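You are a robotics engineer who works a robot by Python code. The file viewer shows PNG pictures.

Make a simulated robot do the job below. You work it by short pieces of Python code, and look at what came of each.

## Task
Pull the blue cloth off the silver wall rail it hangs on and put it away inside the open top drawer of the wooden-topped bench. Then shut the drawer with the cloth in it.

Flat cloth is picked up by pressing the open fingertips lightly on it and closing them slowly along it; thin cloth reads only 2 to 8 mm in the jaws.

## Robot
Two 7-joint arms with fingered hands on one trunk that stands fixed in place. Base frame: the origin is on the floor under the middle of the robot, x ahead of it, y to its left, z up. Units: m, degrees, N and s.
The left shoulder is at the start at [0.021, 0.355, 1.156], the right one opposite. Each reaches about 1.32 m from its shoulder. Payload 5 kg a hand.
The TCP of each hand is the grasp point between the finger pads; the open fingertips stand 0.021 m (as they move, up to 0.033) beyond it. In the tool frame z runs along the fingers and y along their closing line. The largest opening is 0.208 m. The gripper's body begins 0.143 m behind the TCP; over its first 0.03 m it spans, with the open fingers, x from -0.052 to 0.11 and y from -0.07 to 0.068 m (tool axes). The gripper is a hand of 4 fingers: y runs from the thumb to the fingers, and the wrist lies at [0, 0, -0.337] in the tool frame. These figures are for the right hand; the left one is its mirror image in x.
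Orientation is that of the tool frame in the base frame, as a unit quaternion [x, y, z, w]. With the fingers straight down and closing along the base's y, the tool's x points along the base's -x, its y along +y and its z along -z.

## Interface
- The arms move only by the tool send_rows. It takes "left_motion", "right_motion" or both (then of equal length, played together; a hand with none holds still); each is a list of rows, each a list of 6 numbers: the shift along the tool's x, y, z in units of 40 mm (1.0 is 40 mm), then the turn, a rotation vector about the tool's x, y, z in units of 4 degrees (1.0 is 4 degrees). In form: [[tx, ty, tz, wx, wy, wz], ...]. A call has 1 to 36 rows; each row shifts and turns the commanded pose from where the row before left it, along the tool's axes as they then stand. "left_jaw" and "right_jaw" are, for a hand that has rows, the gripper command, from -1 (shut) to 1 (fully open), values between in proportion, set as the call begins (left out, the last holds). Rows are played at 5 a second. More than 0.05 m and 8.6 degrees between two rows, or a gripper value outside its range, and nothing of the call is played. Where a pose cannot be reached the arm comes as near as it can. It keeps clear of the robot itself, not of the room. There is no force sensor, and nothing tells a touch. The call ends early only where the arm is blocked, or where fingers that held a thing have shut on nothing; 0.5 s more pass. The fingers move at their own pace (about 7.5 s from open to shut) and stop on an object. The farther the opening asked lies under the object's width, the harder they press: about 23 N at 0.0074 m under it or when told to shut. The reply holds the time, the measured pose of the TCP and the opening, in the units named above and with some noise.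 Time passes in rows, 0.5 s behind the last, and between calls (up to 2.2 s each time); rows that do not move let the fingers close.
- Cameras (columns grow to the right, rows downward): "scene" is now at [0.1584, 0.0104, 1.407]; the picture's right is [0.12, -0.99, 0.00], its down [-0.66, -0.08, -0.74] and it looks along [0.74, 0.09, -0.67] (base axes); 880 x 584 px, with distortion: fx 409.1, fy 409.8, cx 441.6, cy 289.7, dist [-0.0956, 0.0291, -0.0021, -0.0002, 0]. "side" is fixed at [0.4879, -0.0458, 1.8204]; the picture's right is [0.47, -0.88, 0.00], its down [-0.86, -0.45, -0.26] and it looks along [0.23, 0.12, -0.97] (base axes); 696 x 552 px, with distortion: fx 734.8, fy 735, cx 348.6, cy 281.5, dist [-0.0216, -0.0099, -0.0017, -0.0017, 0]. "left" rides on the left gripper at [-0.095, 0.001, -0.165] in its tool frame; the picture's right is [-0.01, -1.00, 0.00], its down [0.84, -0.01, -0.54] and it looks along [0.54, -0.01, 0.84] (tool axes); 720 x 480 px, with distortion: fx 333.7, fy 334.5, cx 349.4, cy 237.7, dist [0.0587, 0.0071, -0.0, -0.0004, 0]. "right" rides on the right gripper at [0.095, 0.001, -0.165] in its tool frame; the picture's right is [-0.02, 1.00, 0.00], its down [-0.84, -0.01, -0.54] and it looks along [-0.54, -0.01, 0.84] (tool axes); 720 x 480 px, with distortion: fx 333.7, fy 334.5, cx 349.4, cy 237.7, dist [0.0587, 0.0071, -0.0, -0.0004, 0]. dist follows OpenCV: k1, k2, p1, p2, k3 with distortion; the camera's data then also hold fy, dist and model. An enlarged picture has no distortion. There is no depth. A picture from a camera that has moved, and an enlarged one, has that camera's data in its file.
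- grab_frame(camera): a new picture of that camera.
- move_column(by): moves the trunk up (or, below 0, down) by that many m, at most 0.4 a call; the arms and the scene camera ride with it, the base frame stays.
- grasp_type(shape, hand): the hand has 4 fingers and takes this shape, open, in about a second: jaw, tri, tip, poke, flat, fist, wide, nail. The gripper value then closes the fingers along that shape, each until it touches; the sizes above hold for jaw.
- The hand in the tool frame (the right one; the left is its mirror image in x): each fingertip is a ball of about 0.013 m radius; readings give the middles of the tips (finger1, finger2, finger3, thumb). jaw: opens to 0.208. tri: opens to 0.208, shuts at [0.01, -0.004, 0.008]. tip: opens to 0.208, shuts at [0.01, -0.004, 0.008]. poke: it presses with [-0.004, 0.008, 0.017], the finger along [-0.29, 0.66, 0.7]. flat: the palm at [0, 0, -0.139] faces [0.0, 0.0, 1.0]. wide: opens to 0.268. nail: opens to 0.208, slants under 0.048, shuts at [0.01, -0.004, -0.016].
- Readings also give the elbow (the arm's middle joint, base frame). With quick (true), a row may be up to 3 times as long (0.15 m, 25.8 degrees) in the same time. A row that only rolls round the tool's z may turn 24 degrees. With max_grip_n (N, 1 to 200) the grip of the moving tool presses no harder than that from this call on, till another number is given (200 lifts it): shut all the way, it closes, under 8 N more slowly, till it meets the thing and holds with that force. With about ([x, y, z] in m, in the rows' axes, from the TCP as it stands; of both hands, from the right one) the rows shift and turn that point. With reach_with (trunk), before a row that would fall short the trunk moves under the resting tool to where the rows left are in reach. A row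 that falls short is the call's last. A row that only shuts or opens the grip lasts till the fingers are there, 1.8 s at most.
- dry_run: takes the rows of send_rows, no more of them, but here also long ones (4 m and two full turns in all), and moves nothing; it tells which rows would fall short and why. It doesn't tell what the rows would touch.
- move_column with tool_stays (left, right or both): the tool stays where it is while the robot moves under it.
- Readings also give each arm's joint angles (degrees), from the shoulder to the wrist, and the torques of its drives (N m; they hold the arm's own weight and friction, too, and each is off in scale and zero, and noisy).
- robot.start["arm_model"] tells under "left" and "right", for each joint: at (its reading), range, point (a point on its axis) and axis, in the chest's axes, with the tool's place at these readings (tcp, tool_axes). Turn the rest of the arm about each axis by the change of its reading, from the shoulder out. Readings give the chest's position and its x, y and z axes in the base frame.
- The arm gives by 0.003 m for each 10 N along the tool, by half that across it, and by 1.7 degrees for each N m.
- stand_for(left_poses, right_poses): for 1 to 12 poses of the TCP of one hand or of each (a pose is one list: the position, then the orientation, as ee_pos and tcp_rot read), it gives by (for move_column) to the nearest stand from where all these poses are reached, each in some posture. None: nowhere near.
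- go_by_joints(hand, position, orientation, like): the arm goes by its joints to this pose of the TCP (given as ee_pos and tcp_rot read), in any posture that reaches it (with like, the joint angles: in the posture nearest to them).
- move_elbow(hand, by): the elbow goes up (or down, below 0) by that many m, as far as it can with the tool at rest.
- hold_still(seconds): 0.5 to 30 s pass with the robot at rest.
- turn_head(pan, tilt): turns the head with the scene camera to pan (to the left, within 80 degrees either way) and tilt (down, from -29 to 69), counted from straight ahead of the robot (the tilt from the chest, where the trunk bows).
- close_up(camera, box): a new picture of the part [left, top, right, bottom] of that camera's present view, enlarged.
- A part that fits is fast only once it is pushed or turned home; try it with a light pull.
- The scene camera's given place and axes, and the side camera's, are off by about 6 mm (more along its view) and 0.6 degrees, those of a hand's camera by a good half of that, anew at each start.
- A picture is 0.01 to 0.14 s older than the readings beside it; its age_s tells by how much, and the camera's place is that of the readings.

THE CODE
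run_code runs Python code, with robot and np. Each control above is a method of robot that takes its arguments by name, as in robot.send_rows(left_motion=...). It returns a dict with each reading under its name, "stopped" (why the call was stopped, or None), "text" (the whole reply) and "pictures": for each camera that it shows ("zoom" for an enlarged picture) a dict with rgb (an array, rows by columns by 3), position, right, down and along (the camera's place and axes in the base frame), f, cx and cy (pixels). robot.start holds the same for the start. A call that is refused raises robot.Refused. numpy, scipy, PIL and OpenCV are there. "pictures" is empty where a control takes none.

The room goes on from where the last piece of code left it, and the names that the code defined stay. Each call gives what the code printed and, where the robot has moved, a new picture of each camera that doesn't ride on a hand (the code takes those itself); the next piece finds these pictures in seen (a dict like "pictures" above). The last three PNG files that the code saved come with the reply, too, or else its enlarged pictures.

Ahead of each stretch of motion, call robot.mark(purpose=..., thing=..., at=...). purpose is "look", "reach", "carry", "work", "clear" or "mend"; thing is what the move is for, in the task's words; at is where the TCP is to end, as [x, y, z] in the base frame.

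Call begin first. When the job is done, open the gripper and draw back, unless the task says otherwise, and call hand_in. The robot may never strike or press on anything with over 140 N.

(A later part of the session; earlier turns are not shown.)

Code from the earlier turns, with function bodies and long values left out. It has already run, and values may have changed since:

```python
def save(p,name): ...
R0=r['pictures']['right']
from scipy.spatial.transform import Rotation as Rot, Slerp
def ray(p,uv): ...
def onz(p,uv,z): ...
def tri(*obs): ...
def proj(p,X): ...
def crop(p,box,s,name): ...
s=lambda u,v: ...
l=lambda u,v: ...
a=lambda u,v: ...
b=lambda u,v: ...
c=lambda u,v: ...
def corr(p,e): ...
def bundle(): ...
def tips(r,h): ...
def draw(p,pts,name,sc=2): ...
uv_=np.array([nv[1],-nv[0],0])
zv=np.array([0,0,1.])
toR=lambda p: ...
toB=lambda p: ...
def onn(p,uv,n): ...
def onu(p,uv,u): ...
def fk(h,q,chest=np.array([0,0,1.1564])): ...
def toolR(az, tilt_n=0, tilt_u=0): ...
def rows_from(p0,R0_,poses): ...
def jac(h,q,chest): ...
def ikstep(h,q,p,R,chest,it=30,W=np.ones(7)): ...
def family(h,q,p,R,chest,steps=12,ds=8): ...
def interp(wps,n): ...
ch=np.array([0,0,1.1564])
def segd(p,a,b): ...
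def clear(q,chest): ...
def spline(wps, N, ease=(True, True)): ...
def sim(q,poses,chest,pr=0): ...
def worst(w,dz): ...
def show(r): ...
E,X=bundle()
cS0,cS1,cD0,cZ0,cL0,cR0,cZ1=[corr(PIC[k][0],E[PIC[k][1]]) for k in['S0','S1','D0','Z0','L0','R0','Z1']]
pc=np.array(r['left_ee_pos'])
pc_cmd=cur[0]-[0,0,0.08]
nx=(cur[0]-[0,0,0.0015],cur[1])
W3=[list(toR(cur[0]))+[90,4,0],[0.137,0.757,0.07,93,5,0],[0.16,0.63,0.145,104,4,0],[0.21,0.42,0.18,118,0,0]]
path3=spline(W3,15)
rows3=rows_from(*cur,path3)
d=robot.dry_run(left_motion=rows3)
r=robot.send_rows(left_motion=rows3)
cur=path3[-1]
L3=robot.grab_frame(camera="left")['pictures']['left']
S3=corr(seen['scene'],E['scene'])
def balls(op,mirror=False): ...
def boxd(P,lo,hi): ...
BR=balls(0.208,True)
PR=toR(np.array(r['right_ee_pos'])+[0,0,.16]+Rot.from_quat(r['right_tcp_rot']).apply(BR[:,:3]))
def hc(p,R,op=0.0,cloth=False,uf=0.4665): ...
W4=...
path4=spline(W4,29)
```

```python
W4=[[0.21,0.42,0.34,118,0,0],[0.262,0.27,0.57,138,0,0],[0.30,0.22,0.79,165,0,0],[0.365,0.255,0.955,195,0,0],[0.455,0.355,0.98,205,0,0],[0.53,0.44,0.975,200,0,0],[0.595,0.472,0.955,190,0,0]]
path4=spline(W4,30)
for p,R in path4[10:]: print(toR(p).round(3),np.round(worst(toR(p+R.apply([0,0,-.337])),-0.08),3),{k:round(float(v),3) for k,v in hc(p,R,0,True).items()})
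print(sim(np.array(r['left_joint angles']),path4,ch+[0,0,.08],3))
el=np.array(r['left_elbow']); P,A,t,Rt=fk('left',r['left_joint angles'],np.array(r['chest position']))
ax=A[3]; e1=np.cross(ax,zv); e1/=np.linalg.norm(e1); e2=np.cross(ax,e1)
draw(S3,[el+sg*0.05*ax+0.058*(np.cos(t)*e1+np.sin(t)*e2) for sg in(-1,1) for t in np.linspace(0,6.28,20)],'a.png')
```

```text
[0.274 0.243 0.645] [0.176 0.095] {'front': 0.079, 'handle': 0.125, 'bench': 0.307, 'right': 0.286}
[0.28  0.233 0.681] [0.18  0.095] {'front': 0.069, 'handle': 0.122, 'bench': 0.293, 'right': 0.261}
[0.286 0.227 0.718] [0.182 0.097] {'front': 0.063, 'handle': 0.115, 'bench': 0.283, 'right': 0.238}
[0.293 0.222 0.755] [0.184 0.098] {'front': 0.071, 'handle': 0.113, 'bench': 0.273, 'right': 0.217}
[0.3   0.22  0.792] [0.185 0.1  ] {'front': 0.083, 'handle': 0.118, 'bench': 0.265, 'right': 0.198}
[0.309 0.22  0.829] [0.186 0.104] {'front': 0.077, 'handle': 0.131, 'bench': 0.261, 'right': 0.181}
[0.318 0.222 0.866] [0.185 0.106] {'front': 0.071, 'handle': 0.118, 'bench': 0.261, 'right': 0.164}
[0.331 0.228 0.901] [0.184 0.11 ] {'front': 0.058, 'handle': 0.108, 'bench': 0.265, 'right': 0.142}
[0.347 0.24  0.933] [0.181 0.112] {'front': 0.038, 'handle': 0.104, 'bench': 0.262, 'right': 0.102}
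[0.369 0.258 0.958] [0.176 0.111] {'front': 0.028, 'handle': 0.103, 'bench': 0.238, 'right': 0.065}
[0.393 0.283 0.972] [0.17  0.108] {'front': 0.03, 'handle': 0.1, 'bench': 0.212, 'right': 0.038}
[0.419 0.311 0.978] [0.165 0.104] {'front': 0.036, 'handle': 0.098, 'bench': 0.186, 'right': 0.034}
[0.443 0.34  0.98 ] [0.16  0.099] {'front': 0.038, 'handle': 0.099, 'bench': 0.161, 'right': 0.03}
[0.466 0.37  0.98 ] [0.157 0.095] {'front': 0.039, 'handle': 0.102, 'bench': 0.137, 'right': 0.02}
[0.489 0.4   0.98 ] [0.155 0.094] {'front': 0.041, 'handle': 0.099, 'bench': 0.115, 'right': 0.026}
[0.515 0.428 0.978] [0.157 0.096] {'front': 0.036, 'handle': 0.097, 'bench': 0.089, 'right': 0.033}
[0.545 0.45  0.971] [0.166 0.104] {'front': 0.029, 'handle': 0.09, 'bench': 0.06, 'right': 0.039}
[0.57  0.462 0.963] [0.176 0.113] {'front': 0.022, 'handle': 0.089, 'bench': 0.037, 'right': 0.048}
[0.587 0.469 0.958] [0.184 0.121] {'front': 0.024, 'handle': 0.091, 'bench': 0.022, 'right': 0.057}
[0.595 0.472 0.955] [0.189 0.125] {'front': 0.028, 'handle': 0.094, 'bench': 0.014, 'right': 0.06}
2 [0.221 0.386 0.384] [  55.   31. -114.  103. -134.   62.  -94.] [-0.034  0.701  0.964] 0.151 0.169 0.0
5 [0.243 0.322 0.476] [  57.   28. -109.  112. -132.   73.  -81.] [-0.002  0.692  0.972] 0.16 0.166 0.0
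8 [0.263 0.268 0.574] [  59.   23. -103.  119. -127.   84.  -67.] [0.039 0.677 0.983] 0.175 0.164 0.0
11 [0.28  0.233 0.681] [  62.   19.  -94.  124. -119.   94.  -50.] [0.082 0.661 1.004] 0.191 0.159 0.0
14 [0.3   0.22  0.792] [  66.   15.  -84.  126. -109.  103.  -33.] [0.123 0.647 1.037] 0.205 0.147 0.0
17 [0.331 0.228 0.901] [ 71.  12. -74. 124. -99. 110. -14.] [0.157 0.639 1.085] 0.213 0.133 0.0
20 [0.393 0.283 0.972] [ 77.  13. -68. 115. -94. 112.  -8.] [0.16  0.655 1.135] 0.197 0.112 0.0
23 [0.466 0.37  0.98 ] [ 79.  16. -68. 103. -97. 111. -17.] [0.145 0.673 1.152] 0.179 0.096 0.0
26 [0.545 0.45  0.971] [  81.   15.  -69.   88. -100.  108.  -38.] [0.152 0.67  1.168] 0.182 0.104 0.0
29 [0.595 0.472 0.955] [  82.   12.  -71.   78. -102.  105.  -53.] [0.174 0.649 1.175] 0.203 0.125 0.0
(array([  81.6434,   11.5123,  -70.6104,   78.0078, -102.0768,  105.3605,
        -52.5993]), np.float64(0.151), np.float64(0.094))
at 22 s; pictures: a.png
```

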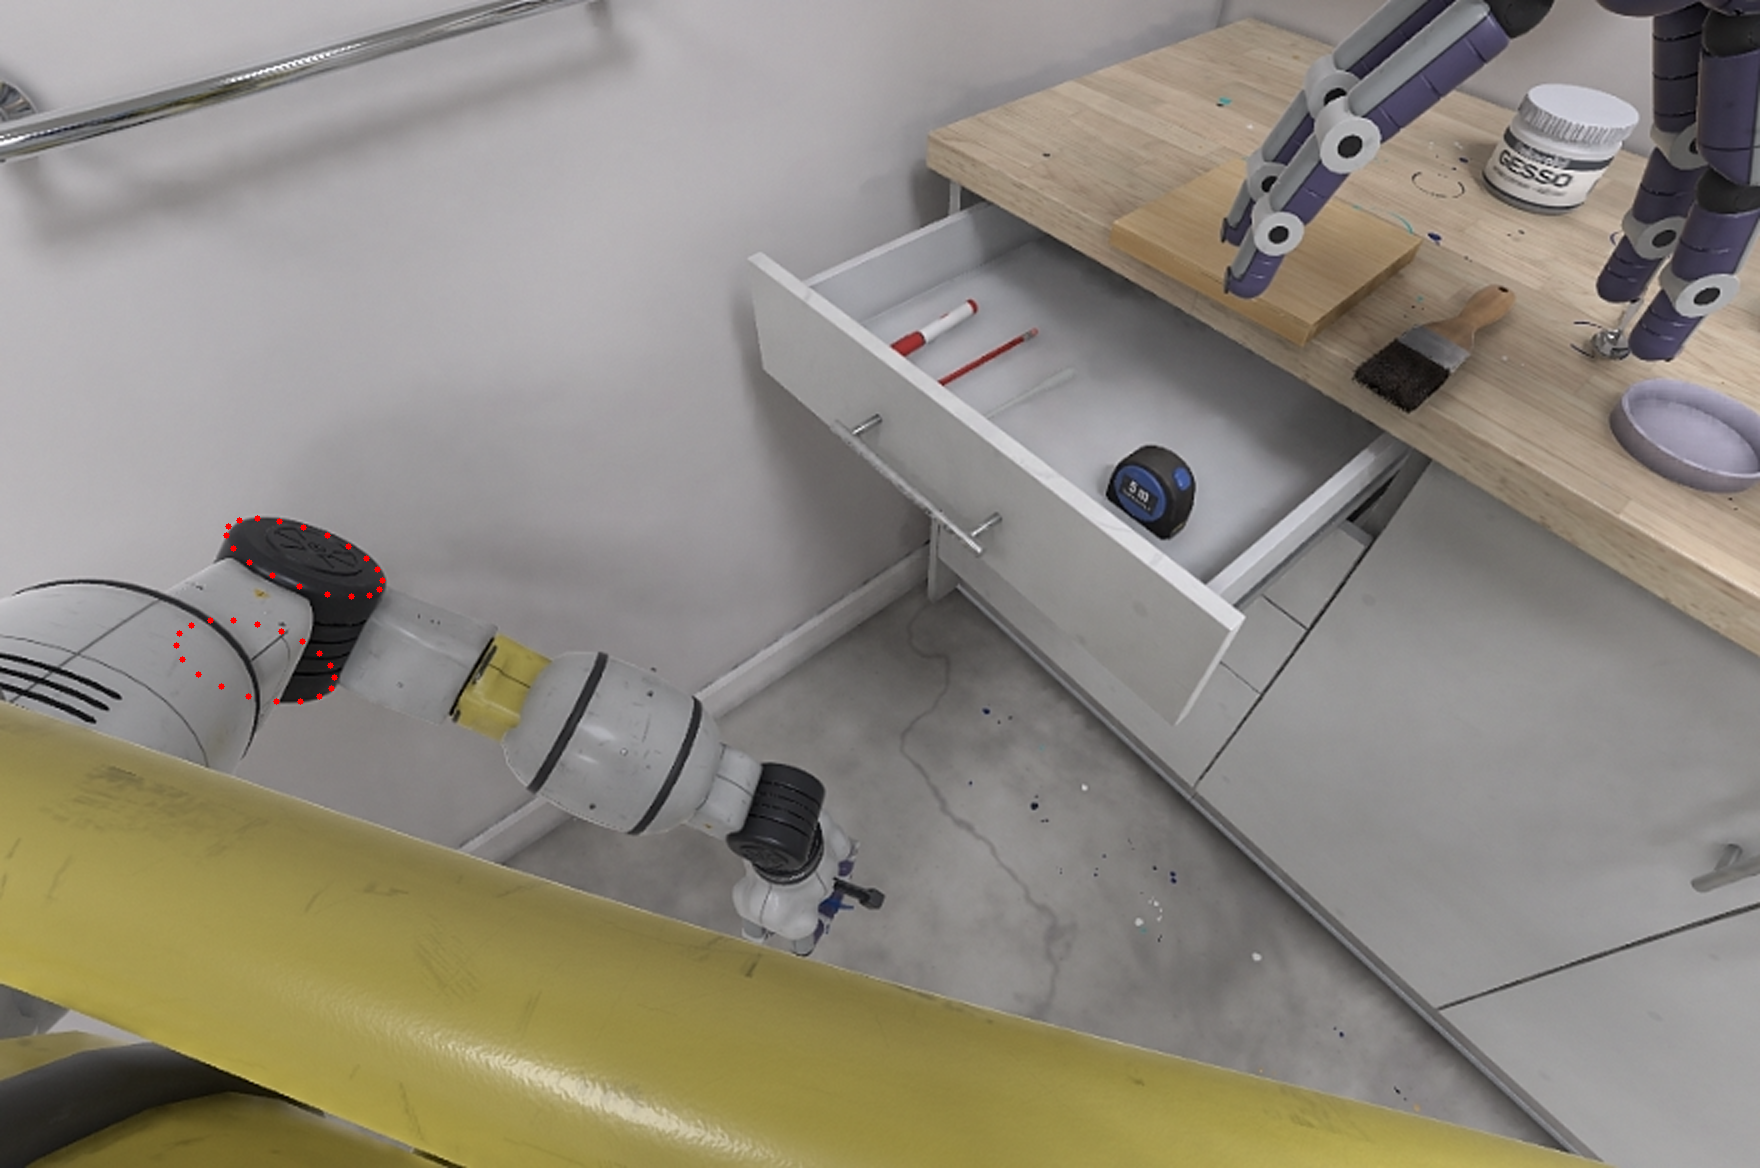

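```python
robot.mark(purpose="carry",thing="blue cloth",at=[float(v) for v in toB([0.592,0.472,0.815])])
r=robot.move_column(by=0.16); show(r)
assert r['stopped'] is None
cur=(np.array(r['left_ee_pos']),Rot.from_quat(r['left_tcp_rot']))
W4[0][:3]=list(toR(cur[0])); W4[-1][0]=0.592
path4=spline(W4,30); rows4=rows_from(*cur,path4)
PR=toR(np.array(r['right_ee_pos'])+Rot.from_quat(r['right_tcp_rot']).apply(BR[:,:3]))
print(min(hc(p,R)['right'] for p,R in path4))
d=robot.dry_run(left_motion=rows4); print(d['text'])
assert 'every row is in reach' in d['text']
r=robot.send_rows(left_motion=rows4); cur=path4[-1]; show(r)
L4=robot.grab_frame(camera="left")['pictures']['left']; save(L4,'a.png')
```

```text
stopped None t 24.6
L tcp(room) [0.2081 0.4198 0.3395] open 0.0028 q [50.7, 32.7, -111.0, 98.0, -135.3, 59.0, -102.8] tau [42.63, 8.5, 21.95, 18.37, -0.37, 1.27, 0.05]
elbow(room) [-0.0665  0.6979  0.944 ] chest [-0.0004, 0.0001, 1.2349] R tcp [0.6353 0.2318 1.2135]
tips tool [[-0.0282, 0.0321, 0.0059], [0.029, 0.0165, 0.0097], [0.0297, -0.0145, 0.0089], [-0.0285, 0.0044, 0.0039]]
tips room [[0.2497, 0.41, 0.3335], [0.2091, 0.4532, 0.3298], [0.1814, 0.4392, 0.3307], [0.2254, 0.3967, 0.3356]]
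0.019436381485138675
every row is in reach
left fingertips at the last pose, as now bent (base frame): [[0.797, 0.048, 0.951], [0.738, 0.06, 0.947], [0.724, 0.032, 0.947], [0.784, 0.023, 0.952]]
stopped None t 31.2
L tcp(room) [0.5933 0.472  0.9558] open 0.0025 q [90.5, 13.6, -84.1, 78.2, -90.4, 96.1, -50.9] tau [71.45, 2.85, 34.56, 1.18, -0.44, 1.14, -0.3]
elbow(room) [0.1645 0.6647 1.2448] chest [-0.0006, 0.0002, 1.2353] R tcp [0.6336 0.2311 1.2147]
tips tool [[-0.0282, 0.0321, 0.0059], [0.0298, 0.015, 0.008], [0.0297, -0.0145, 0.0089], [-0.0285, 0.0044, 0.0039]]
tips room [[0.6152, 0.5087, 0.9497], [0.5613, 0.4813, 0.9478], [0.5668, 0.4523, 0.9471], [0.6206, 0.4815, 0.9518]]
at 31 s; pictures: scene, side, a.png
```

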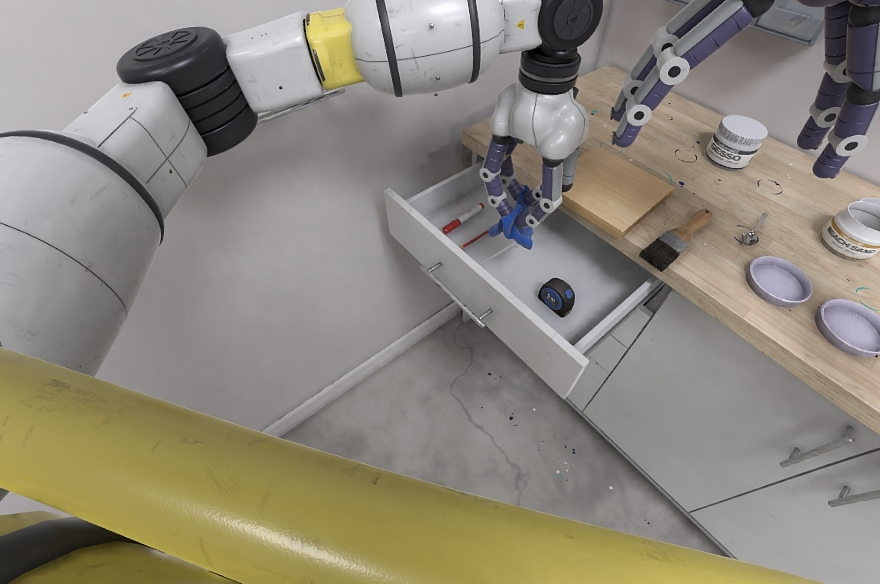

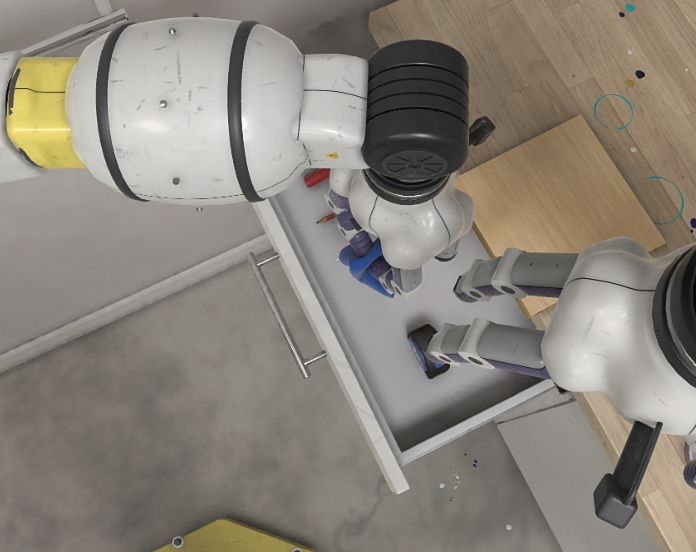

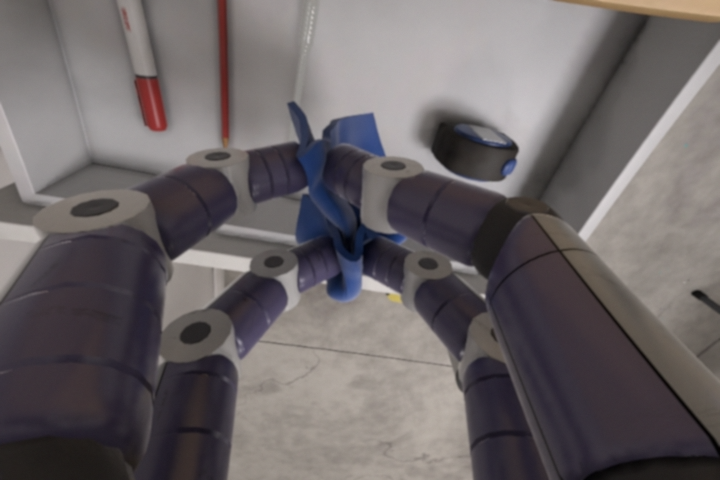

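```python
path5=spline([list(toR(cur[0]))+[190,0,0],[0.592,0.469,0.89,187,0,0],[0.592,0.466,0.818,184,0,0]],7)
print([np.round(worst(toR(p+R.apply([0,0,-.337])),-0.08),3)[1] for p,R in path5],hc(*path5[-1],0.06))
rows5=rows_from(*cur,path5)
d=robot.dry_run(left_motion=rows5); assert 'every row is in reach' in d['text']
robot.mark(purpose="carry",thing="blue cloth",at=[float(v) for v in path5[-1][0]])
r=robot.send_rows(left_motion=rows5); cur=path5[-1]; show(r)
assert r['stopped'] is None
robot.mark(purpose="clear",thing="blue cloth",at=[float(v) for v in cur[0]])
r=robot.send_rows(left_motion=[[0]*6]*8,left_jaw=-0.45); show(r)
save(robot.grab_frame(camera="left")['pictures']['left'],'a.png')
save(robot.close_up(camera="scene",box=[430,190,610,330])['pictures']['zoom'],'b.png')
```

```text
[np.float64(0.122), np.float64(0.119), np.float64(0.116), np.float64(0.113), np.float64(0.111), np.float64(0.111), np.float64(0.111)] {'front': np.float64(0.04275744585412035), 'handle': np.float64(0.07742499624786421), 'bench': np.float64(0.02799999999999983), 'right': np.float64(0.06579302315985007)}
stopped None t 33.3
L tcp(room) [0.5939 0.4647 0.8181] open 0.0024 q [83.0, 13.3, -88.9, 78.1, -96.6, 88.3, -57.0] tau [70.79, -0.1, 35.22, 5.23, -0.43, 1.02, -0.33]
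elbow(room) [0.1637 0.6576 1.1769] chest [-0.0004, 0.0001, 1.2353] R tcp [0.6336 0.2314 1.2146]
tips tool [[-0.0282, 0.0321, 0.0059], [0.0298, 0.015, 0.008], [0.0297, -0.0145, 0.0089], [-0.0285, 0.0044, 0.0039]]
tips room [[0.6196, 0.4989, 0.8121], [0.5631, 0.4775, 0.8101], [0.5654, 0.4481, 0.8093], [0.622, 0.4713, 0.8141]]
stopped None t 35.6
L tcp(room) [0.5939 0.4646 0.8185] open 0.0578 q [83.0, 13.3, -88.9, 78.2, -96.6, 88.3, -57.1] tau [70.03, 0.18, 34.74, 4.19, -0.31, 1.0, -0.15]
elbow(room) [0.1625 0.6611 1.179 ] chest [-0.0005, 0.0001, 1.2353] R tcp [0.6335 0.2313 1.2146]
tips tool [[-0.0287, 0.0401, 0.0088], [0.0284, 0.0427, 0.0075], [0.0292, -0.0426, 0.0085], [-0.0289, -0.0415, 0.0082]]
tips room [[0.6197, 0.5066, 0.8097], [0.5626, 0.5052, 0.8111], [0.5677, 0.4201, 0.81], [0.6256, 0.4252, 0.8102]]
at 36 s; pictures: scene, side, a.png, b.png
```

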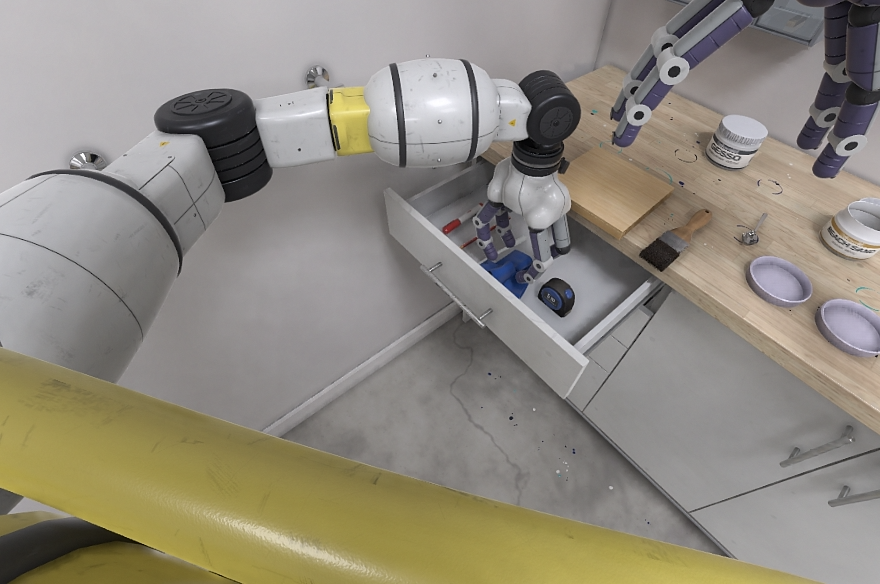

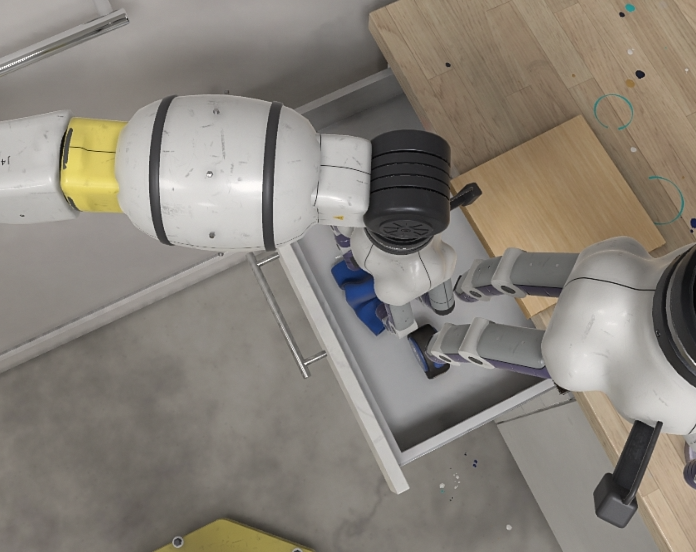

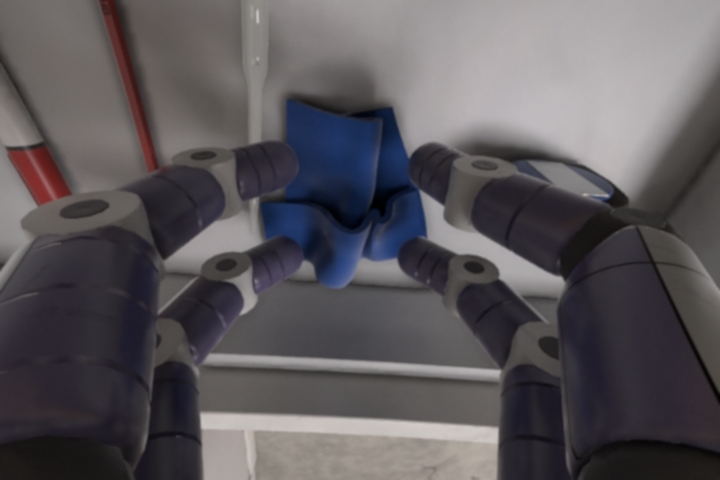

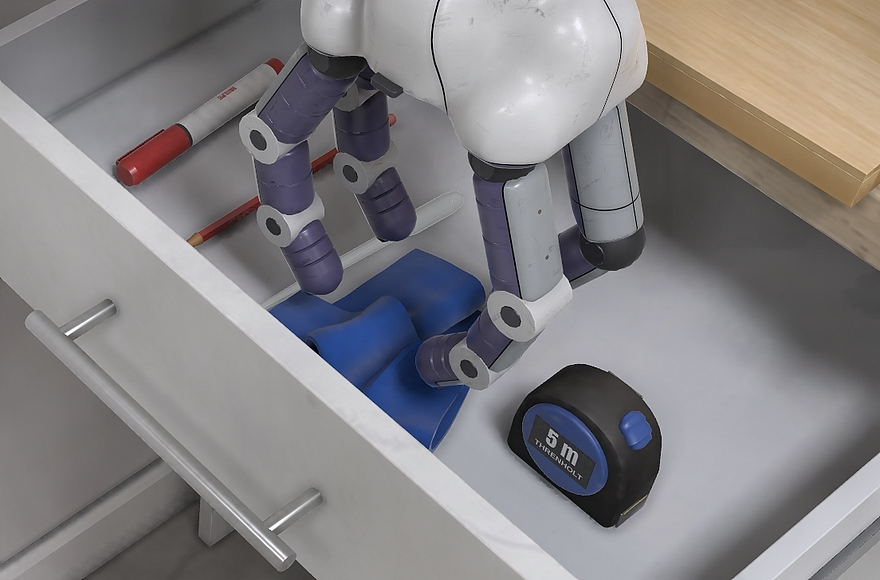

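```python
S5=corr(seen['scene'],E['scene'])
Z5=robot.close_up(camera="scene",box=[540,250,720,430])['pictures']['zoom']; save(Z5,'a.png'); Z5=corr(Z5,E['scene'])
R5=robot.grab_frame(camera="right")['pictures']['right']; save(R5,'b.png'); R5=corr(R5,E['right'])
crop(R0,(250,60,380,190),7,'c.png')
```

```text
at 36 s; pictures: a.png, b.png, c.png
```

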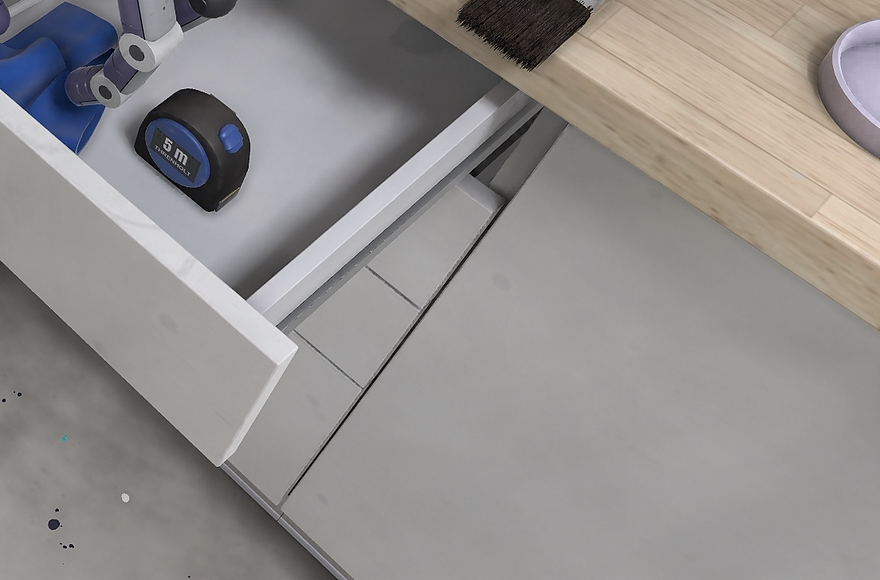

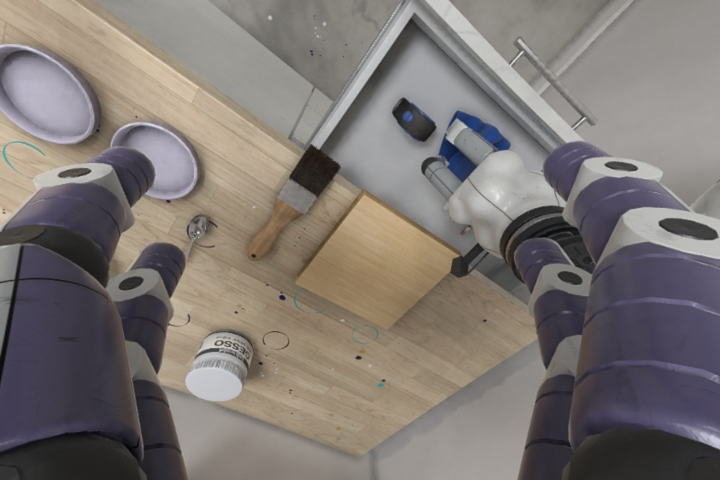

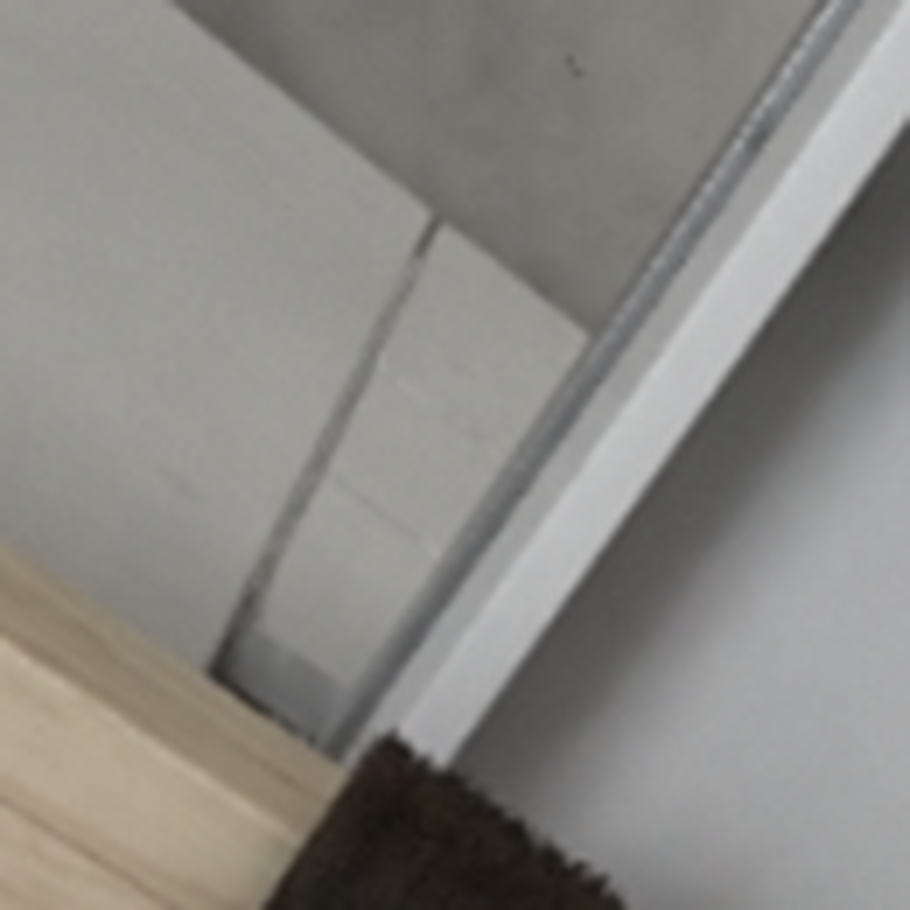

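```python
rr=lambda u,v:(250+u/7-.5,60+v/7-.5)
x_,e_=tri((Z5,(496,213)),(cR0,rr(255,627))); print('2nd drawer top corner',toR(x_),e_, toR(onz(Z5,(496,213),0.728)),toR(onz(cR0,rr(255,627),0.728)))
x_,e_=tri((Z5,(279,505)),(cR0,rr(443,220))); print('bottom corner',toR(x_),e_,toR(onz(cD0,(497,423),x_[2])))
print('open front corners in Z5',toR(onz(Z5,(280,368),0.867)),onu(Z5,(218,466),0.4665))
print('bench edge',toR(onz(Z5,(811,218),0.913)),toR(onz(cR0,rr(0,635),0.913)),onu(Z5,(700,208),0.72))
def from_wrist(w): 
    R=toolR(*w[3:]); d=toR(R.apply([0,0,.337])); return [w[0]+d[0],w[1]+d[1],w[2]]+list(w[3:])
W6=[list(toR(cur[0]))+[184,0,0]]+[from_wrist(w) for w in [[0.575,0.46,0.895,184,0,2],[0.47,0.372,0.935,183,0,12],[0.33,0.245,0.915,181,3,25],[0.20,0.195,0.84,180,8,39],[0.16,0.20,0.765,180,10,48]]]
print(np.array(W6))
path6=spline(W6,19); rows6=rows_from(*cur,path6); ra=np.array(rows6)
print(np.linalg.norm(ra[:,:3],axis=1).max()*.04,np.linalg.norm(ra[:,3:],axis=1).max()*4)
for i,(p,R) in enumerate(path6): print(toR(p).round(3),toR(p+R.apply([0,0,-.337])).round(3),np.round(worst(toR(p+R.apply([0,0,-.337])),-0.08),3),{k:round(float(v),3) for k,v in hc(p,R,max(0,0.058-i*.005)).items()})
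print(sim(np.array(r['left_joint angles']),path6,ch+[0,0,.08],3))
print(toR(path6[-1][1].as_matrix().T))
print(robot.dry_run(left_motion=rows_from(*cur,path6+[(path6[-1][0]+uv_*0.31,path6[-1][1])]))['text'])
```

```text
2nd drawer top corner [0.7703 0.1938 0.7184] [0.0007, 0.0007] [0.7619 0.192  0.728 ] [0.7667 0.1942 0.728 ]
bottom corner [0.7683 0.1903 0.1544] [0.002, 0.002] [0.7658 0.1947 0.1544]
open front corners in Z5 [0.4654 0.192  0.867 ] [0.4665 0.1937 0.7299]
bench edge [0.7215 0.0637 0.913 ] [0.7254 0.1541 0.913 ] [0.72   0.1037 0.8773]
[[  0.592    0.466    0.818  184.       0.       0.    ]
 [  0.5868   0.46     0.895  184.       0.       2.    ]
 [  0.5401   0.372    0.935  183.       0.      12.    ]
 [  0.4724   0.2621   0.915  181.       3.      25.    ]
 [  0.4114   0.2384   0.84   180.       8.      39.    ]
 [  0.4091   0.2519   0.765  180.      10.      48.    ]]
0.03141473587967574 4.8195489072133055
[0.592 0.467 0.826] [0.592 0.467 1.163] [0.19  0.111] {'front': 0.043, 'handle': 0.08, 'bench': 0.036, 'right': 0.064}
[0.592 0.467 0.842] [0.591 0.467 1.179] [0.188 0.11 ] {'front': 0.044, 'handle': 0.085, 'bench': 0.044, 'right': 0.06}
[0.592 0.467 0.865] [0.587 0.467 1.202] [0.184 0.11 ] {'front': 0.045, 'handle': 0.093, 'bench': 0.046, 'right': 0.055}
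[0.587 0.46  0.895] [0.575 0.46  1.232] [0.178 0.106] {'front': 0.049, 'handle': 0.107, 'bench': 0.052, 'right': 0.046}
[0.575 0.44  0.916] [0.55  0.44  1.252] [0.17 0.1 ] {'front': 0.049, 'handle': 0.114, 'bench': 0.065, 'right': 0.034}
[0.562 0.414 0.927] [0.518 0.414 1.261] [0.162 0.093] {'front': 0.047, 'handle': 0.114, 'bench': 0.08, 'right': 0.024}
[0.547 0.387 0.933] [0.486 0.387 1.264] [0.157 0.088] {'front': 0.044, 'handle': 0.112, 'bench': 0.097, 'right': 0.021}
[0.534 0.359 0.936] [0.456 0.359 1.264] [0.155 0.086] {'front': 0.042, 'handle': 0.109, 'bench': 0.112, 'right': 0.018}
[0.52  0.331 0.937] [0.427 0.328 1.261] [0.158 0.088] {'front': 0.041, 'handle': 0.11, 'bench': 0.126, 'right': 0.029}
[0.505 0.303 0.934] [0.396 0.296 1.253] [0.162 0.091] {'front': 0.037, 'handle': 0.116, 'bench': 0.141, 'right': 0.031}
[0.488 0.278 0.926] [0.361 0.266 1.238] [0.168 0.096] {'front': 0.027, 'handle': 0.124, 'bench': 0.159, 'right': 0.048}
[0.468 0.259 0.912] [0.321 0.24  1.215] [0.173 0.096] {'front': 0.019, 'handle': 0.125, 'bench': 0.179, 'right': 0.081}
[0.446 0.246 0.892] [0.278 0.22  1.183] [0.178 0.097] {'front': 0.019, 'handle': 0.12, 'bench': 0.201, 'right': 0.122}
[0.427 0.24  0.869] [0.236 0.204 1.145] [0.184 0.1  ] {'front': 0.002, 'handle': 0.115, 'bench': 0.222, 'right': 0.166}
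[0.412 0.238 0.841] [0.201 0.195 1.101] [0.189 0.103] {'front': 0.013, 'handle': 0.108, 'bench': 0.238, 'right': 0.207}
[0.406 0.242 0.811] [0.178 0.194 1.055] [0.19  0.106] {'front': 0.02, 'handle': 0.099, 'bench': 0.248, 'right': 0.243}
[0.407 0.246 0.788] [0.168 0.196 1.02 ] [0.188 0.108] {'front': 0.02, 'handle': 0.086, 'bench': 0.254, 'right': 0.266}
[0.408 0.25  0.773] [0.162 0.199 0.997] [0.187 0.111] {'front': 0.019, 'handle': 0.077, 'bench': 0.257, 'right': 0.28}
[0.409 0.252 0.765] [0.16  0.2   0.986] [0.187 0.113] {'front': 0.018, 'handle': 0.073, 'bench': 0.259, 'right': 0.287}
2 [0.592 0.467 0.865] [ 85.  14. -87.  80. -95.  90. -56.] [0.159 0.667 1.198] 0.185 0.12 0.0
5 [0.562 0.414 0.927] [ 88.  18. -85.  94. -96.  89. -46.] [0.137 0.689 1.223] 0.163 0.119 0.0
8 [0.52  0.331 0.937] [  88.   19.  -85.  110. -104.   86.  -32.] [0.131 0.693 1.223] 0.159 0.116 0.0
11 [0.468 0.259 0.912] [  87.   16.  -90.  125. -119.   87.  -16.] [0.147 0.679 1.208] 0.173 0.117 0.0
14 [0.412 0.238 0.841] [  81.   14. -104.  137. -147.   93.   -0.] [0.156 0.662 1.152] 0.19 0.107 0.0
17 [0.408 0.25  0.773] [  94.    3. -130.  136. -161.   87.   26.] [0.223 0.596 1.245] 0.256 0.205 0.0
(array([  97.874 ,   -2.3372, -134.9266,  135.1842, -161.    ,   85.1443,
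         33.8299]), np.float64(0.156), np.float64(0.106))
[[-0.67    0.0688 -0.7392]
 [-0.0688  0.9857  0.154 ]
 [ 0.7392  0.154  -0.6557]]
every row is in reach
left fingertips at the last pose, as now bent (base frame): [[0.772, -0.202, 0.788], [0.743, -0.175, 0.746], [0.699, -0.245, 0.733], [0.728, -0.271, 0.776]]
at 36 s; pictures: scene, side
```

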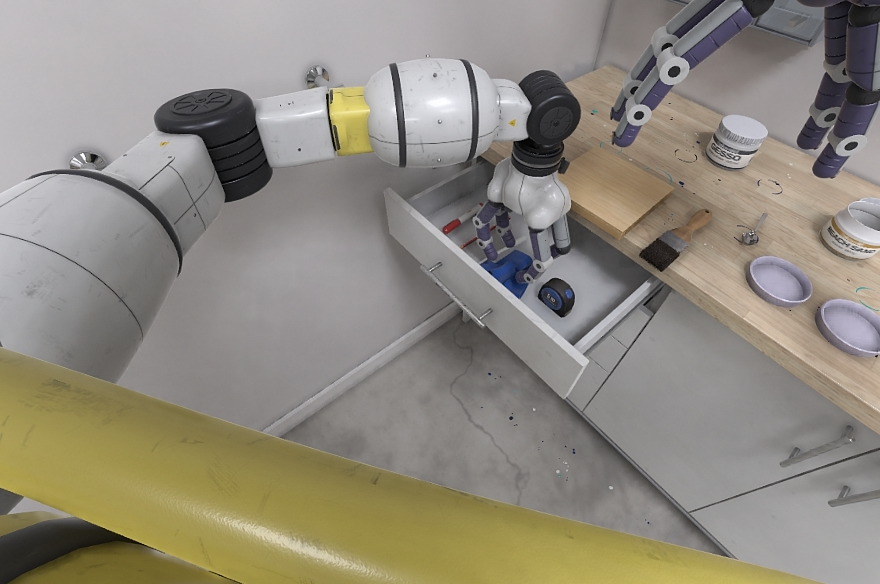

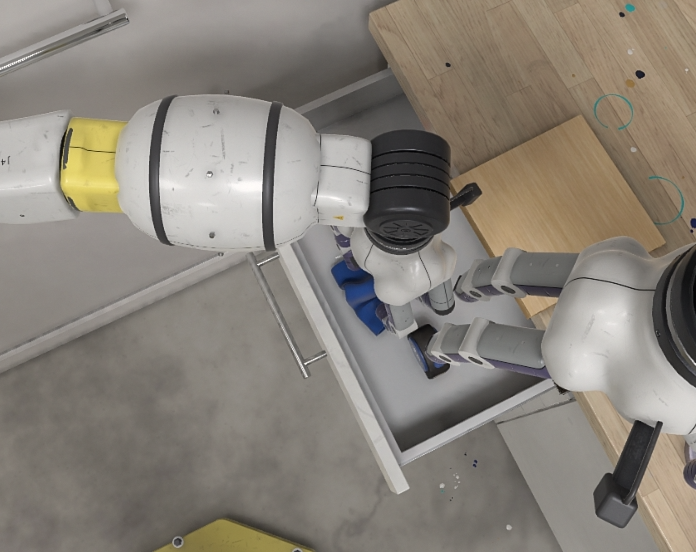

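```python
TIP=np.array([-0.029,0,0.008])
def pushpose(uf,f=None):
    f=np.clip((uf-0.4665)/0.27,0,1) if f is None else f
    R=toolR(180-2.5*(1-f),10*(1-f),28+37*f)
    return toB([uf-0.013,0.272,0.782-0.008*f])-R.apply(TIP),R
pp=pushpose(0.4665-0.025)
W6=[list(toR(cur[0]))+[184,0,0]]+[from_wrist(w) for w in [[0.575,0.46,0.895,186,0,1],[0.47,0.372,0.935,188,1,6],[0.345,0.255,0.915,183,6,14],[0.265,0.218,0.845,179,9,23]]]+[list(toR(pp[0]))+[177.5,10,28]]
path6=spline(W6,17); rows6=rows_from(*cur,path6); ra=np.array(rows6)
print(np.linalg.norm(ra[:,:3],axis=1).max()*.04,np.linalg.norm(ra[:,3:],axis=1).max()*4)
def rep(p,R,**k): print(toR(p).round(3),toR(p+R.apply([0,0,-.337])).round(3),np.round(worst(toR(p+R.apply([0,0,-.337])),-0.08),3),{k:round(float(v),3) for k,v in hc(p,R,**k).items()})
for i,(p,R) in enumerate(path6): rep(p,R,op=max(0,0.058-i*.005))
steps=np.array([.008,.008,.007,.006,.007,.010,.014]+[.018]*12+[.014,.010,.006,.003]); ufs=0.4415+np.cumsum(steps); print(ufs)
path7=[pushpose(u) for u in ufs]
for u,(p,R) in list(zip(ufs,path7))[::3]+[(0.77,pushpose(0.77))]: rep(p,R,uf=max(u,.4665))
print(sim(np.array(r['left_joint angles']),path6+path7,ch+[0,0,.08],3))
print(robot.dry_run(left_motion=rows_from(*cur,path6+path7[::2]+[pushpose(0.775)]))['text'])
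```

```text
0.0339367257803412 4.529609177782896
[0.592 0.466 0.826] [0.592 0.466 1.163] [0.189 0.111] {'front': 0.042, 'handle': 0.08, 'bench': 0.037, 'right': 0.063}
[0.591 0.467 0.843] [0.59  0.467 1.18 ] [0.187 0.11 ] {'front': 0.042, 'handle': 0.084, 'bench': 0.045, 'right': 0.059}
[0.588 0.466 0.869] [0.586 0.466 1.206] [0.184 0.109] {'front': 0.041, 'handle': 0.092, 'bench': 0.047, 'right': 0.053}
[0.578 0.458 0.9  ] [0.572 0.458 1.237] [0.177 0.106] {'front': 0.042, 'handle': 0.103, 'bench': 0.058, 'right': 0.044}
[0.559 0.438 0.919] [0.546 0.437 1.256] [0.168 0.099] {'front': 0.04, 'handle': 0.107, 'bench': 0.078, 'right': 0.032}
[0.537 0.414 0.929] [0.515 0.411 1.265] [0.161 0.093] {'front': 0.04, 'handle': 0.106, 'bench': 0.1, 'right': 0.026}
[0.515 0.389 0.934] [0.484 0.384 1.269] [0.157 0.089] {'front': 0.043, 'handle': 0.105, 'bench': 0.124, 'right': 0.022}
[0.493 0.363 0.936] [0.452 0.355 1.271] [0.155 0.087] {'front': 0.045, 'handle': 0.106, 'bench': 0.147, 'right': 0.024}
[0.471 0.338 0.937] [0.42  0.323 1.27 ] [0.157 0.089] {'front': 0.047, 'handle': 0.109, 'bench': 0.17, 'right': 0.043}
[0.449 0.312 0.932] [0.385 0.288 1.261] [0.163 0.093] {'front': 0.048, 'handle': 0.113, 'bench': 0.194, 'right': 0.045}
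[0.428 0.291 0.916] [0.347 0.257 1.242] [0.169 0.098] {'front': 0.035, 'handle': 0.113, 'bench': 0.216, 'right': 0.073}
[0.41  0.277 0.891] [0.309 0.235 1.209] [0.174 0.095] {'front': 0.021, 'handle': 0.109, 'bench': 0.236, 'right': 0.114}
[0.399 0.271 0.86 ] [0.276 0.221 1.169] [0.177 0.095] {'front': 0.024, 'handle': 0.099, 'bench': 0.248, 'right': 0.155}
[0.395 0.269 0.826] [0.255 0.216 1.128] [0.179 0.093] {'front': 0.029, 'handle': 0.084, 'bench': 0.256, 'right': 0.19}
[0.396 0.271 0.801] [0.247 0.215 1.098] [0.179 0.093] {'front': 0.028, 'handle': 0.071, 'bench': 0.259, 'right': 0.213}
[0.398 0.272 0.784] [0.243 0.216 1.078] [0.179 0.094] {'front': 0.026, 'handle': 0.062, 'bench': 0.258, 'right': 0.228}
[0.399 0.273 0.776] [0.242 0.217 1.068] [0.179 0.094] {'front': 0.025, 'handle': 0.058, 'bench': 0.257, 'right': 0.235}
[0.4495 0.4575 0.4645 0.4705 0.4775 0.4875 0.5015 0.5195 0.5375 0.5555
 0.5735 0.5915 0.6095 0.6275 0.6455 0.6635 0.6815 0.6995 0.7175 0.7315
 0.7415 0.7475 0.7505]
[0.407 0.273 0.776] [0.25  0.217 1.068] [0.18  0.095] {'front': 0.017, 'handle': 0.057, 'bench': 0.249, 'right': 0.231}
[0.428 0.273 0.775] [0.268 0.218 1.066] [0.183 0.099] {'front': -0.0, 'handle': 0.055, 'bench': 0.23, 'right': 0.223}
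[0.46  0.273 0.772] [0.278 0.225 1.052] [0.182 0.096] {'front': -0.0, 'handle': 0.051, 'bench': 0.206, 'right': 0.218}
[0.515 0.273 0.767] [0.298 0.237 1.022] [0.181 0.096] {'front': -0.0, 'handle': 0.044, 'bench': 0.16, 'right': 0.214}
[0.571 0.273 0.762] [0.322 0.248 0.988] [0.185 0.102] {'front': -0.0, 'handle': 0.039, 'bench': 0.117, 'right': 0.217}
[0.627 0.273 0.757] [0.351 0.259 0.95 ] [0.194 0.112] {'front': -0.0, 'handle': 0.035, 'bench': 0.084, 'right': 0.227}
[0.684 0.272 0.753] [0.385 0.269 0.909] [0.209 0.131] {'front': -0.0, 'handle': 0.034, 'bench': 0.063, 'right': 0.245}
[0.715 0.272 0.751] [0.41  0.272 0.894] [0.22  0.143] {'front': -0.0, 'handle': 0.033, 'bench': 0.055, 'right': 0.255}
[0.737 0.272 0.751] [0.432 0.272 0.894] [0.23  0.152] {'front': 0.0, 'handle': 0.033, 'bench': 0.039, 'right': 0.257}
2 [0.588 0.466 0.869] [ 86.  14. -87.  80. -95.  91. -55.] [0.159 0.667 1.2  ] 0.185 0.121 0.0
5 [0.537 0.414 0.929] [ 88.  18. -85.  95. -94.  92. -42.] [0.136 0.69  1.226] 0.162 0.121 0.0
8 [0.471 0.338 0.937] [ 89.  19. -85. 111. -98.  92. -27.] [0.131 0.694 1.232] 0.158 0.123 0.0
11 [0.41  0.277 0.891] [  88.   16.  -92.  127. -112.   92.  -14.] [0.149 0.678 1.218] 0.174 0.123 0.0
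14 [0.396 0.271 0.801] [  83.   15. -104.  132. -133.   90.   -8.] [0.148 0.672 1.163] 0.18 0.1 0.0
17 [0.407 0.273 0.776] [  81.   15. -106.  130. -138.   88.   -8.] [0.147 0.67  1.149] 0.182 0.098 0.0
20 [0.428 0.273 0.775] [  81.   15. -106.  128. -138.   87.  -10.] [0.15  0.667 1.15 ] 0.185 0.101 0.0
23 [0.46  0.273 0.772] [  80.   15. -107.  126. -143.   84.   -9.] [0.147 0.669 1.142] 0.183 0.098 0.0
26 [0.515 0.273 0.767] [  78.   16. -108.  122. -152.   78.   -9.] [0.141 0.67  1.125] 0.182 0.096 0.0
29 [0.571 0.273 0.762] [  80.   14. -112.  117. -161.   70.   -2.] [0.152 0.662 1.138] 0.19 0.104 0.0
32 [0.627 0.273 0.757] [ 105.    7. -138.  112. -161.   60.   27.] [0.19  0.62  1.342] 0.232 0.238 0.2866
35 [0.684 0.272 0.753] [ 112.  -24. -144.  102. -161.   56.   56.] [0.292 0.371 1.378] 0.481 0.463 0.1128
38 [0.715 0.272 0.751] [ 111.  -25. -144.   98. -161.   55.   56.] [0.297 0.361 1.368] 0.491 0.468 0.1314
(array([ 110.5167,  -25.2936, -144.    ,   97.3534, -161.    ,   54.3913,
         55.5421]), np.float64(0.156), np.float64(0.096))
left hand would fall short: row 25, 26, 27, 28 (row 25: joint 5 at its end (1 is at the shoulder); short by 0.007 m and 1.0 degrees; another posture of the arm reaches the last pose; with reach_with the robot looks for a place from which the rows are in reach)
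left fingertips at the last pose, as now bent (base frame): [[0.802, -0.197, 0.775], [0.782, -0.181, 0.723], [0.732, -0.249, 0.723], [0.752, -0.263, 0.775]]
at 36 s; pictures: scene, side
```

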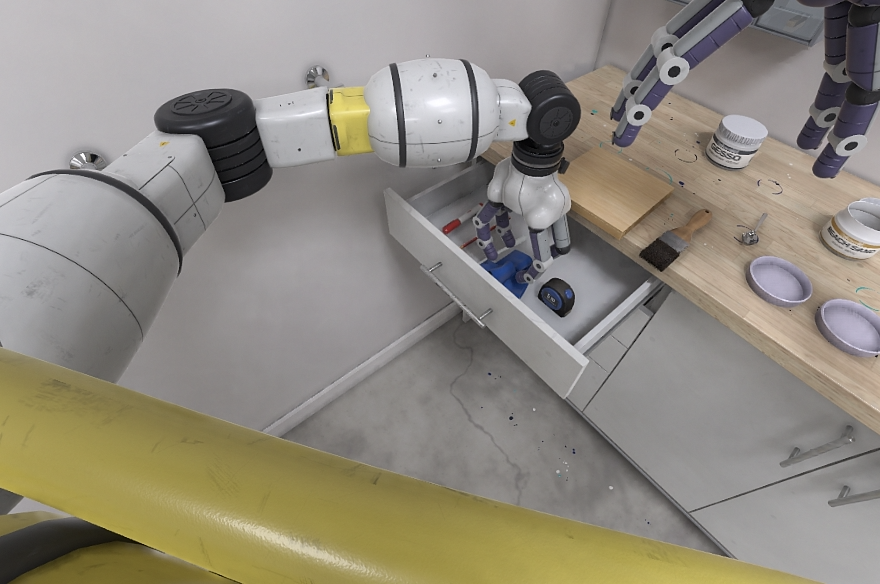

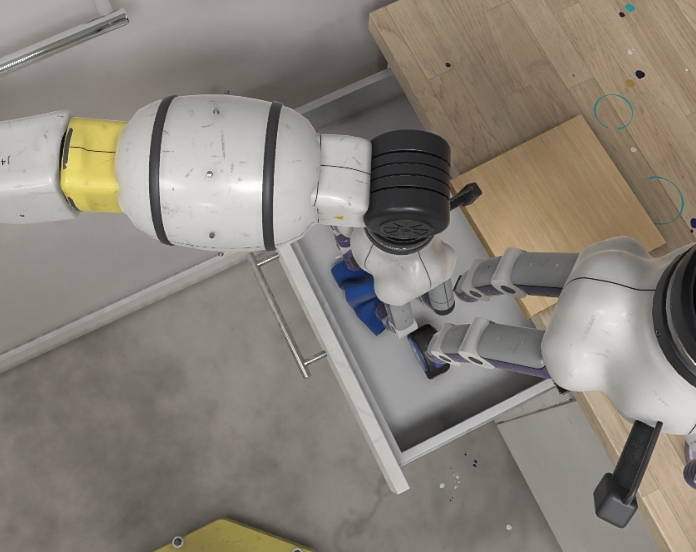

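```python
def pushpose(uf,tu=50,tn=-20,zt=0.756):
    f=np.clip((uf-0.4665)/0.27,0,1)
    R=Rot.from_rotvec(uv_*np.radians(10+(tn-10)*f**1.8))*toolR(180,0,28+(tu-28)*f)
    return toB([uf-0.013,0.268,zt+0.005*(1-f)])-R.apply(TIP),R
def bench2(p,R):
    B=balls(0); B=np.vstack([B,[[-.07,0,-.2,.02]]]); P=toR(p+R.apply(B[:,:3]))
    return (boxd(P,[.72,-1,.875],[1.3,.8,.915])-B[:,3]).min().round(3),(boxd(P,[.695,.2,.912],[.9,.52,.935])-B[:,3]).min().round(3)
for tu in(45,50,55):
  for tn in(0,-12,-24):
    p7=[pushpose(u,tu,tn) for u in list(ufs)+[0.772]]
    q_,mw,mr=sim(np.array(r['left_joint angles']),path6+p7,ch+[0,0,.08])
    print(tu,tn,q_.round(0),mw,mr,'worst',round(min(worst(toR(p+R.apply([0,0,-.337])),-0.08)[1] for p,R in p7),3),bench2(*pushpose(0.767,tu,tn)),robot.dry_run(left_motion=rows_from(*cur,path6[::2]+p7))['text'][:45].split('\n')[0])
```

```text
45 0 [  75.    7. -103.   92. -149.   54.  -18.] 0.156 0.096 worst 0.096 (np.float64(0.02), np.float64(-0.01)) every row is in reach
45 -12 [  73.   11. -100.   92. -145.   45.  -18.] 0.156 0.096 worst 0.096 (np.float64(0.018), np.float64(-0.01)) every row is in reach
45 -24 [  71.   14.  -97.   90. -139.   34.  -19.] 0.156 0.095 worst 0.093 (np.float64(0.015), np.float64(-0.01)) every row is in reach
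50 0 [  74.    8. -104.   94. -158.   53.  -13.] 0.156 0.096 worst 0.096 (np.float64(0.032), np.float64(0.006)) every row is in reach
50 -12 [  71.   12. -100.   93. -155.   44.  -11.] 0.156 0.096 worst 0.096 (np.float64(0.031), np.float64(0.006)) every row is in reach
50 -24 [  68.   15.  -97.   92. -151.   34.  -10.] 0.156 0.094 worst 0.091 (np.float64(0.031), np.float64(0.006)) every row is in reach
55 0 [ 101.   -0. -137.   95. -161.   46.   28.] 0.156 0.096 worst 0.096 (np.float64(0.045), np.float64(0.02)) left hand would fall short: row 28, 29, 30, 3
55 -12 [  58.   21.  -88.   95. -161.   46.  -21.] 0.156 0.076 worst 0.096 (np.float64(0.045), np.float64(0.02)) left hand would fall short: row 28, 29, 30, 3
55 -24 [  53.   15.  -81.   93. -159.   38.  -22.] 0.156 0.094 worst 0.09 (np.float64(0.04), np.float64(0.021)) every row is in reach
at 36 s; pictures: scene, side
```

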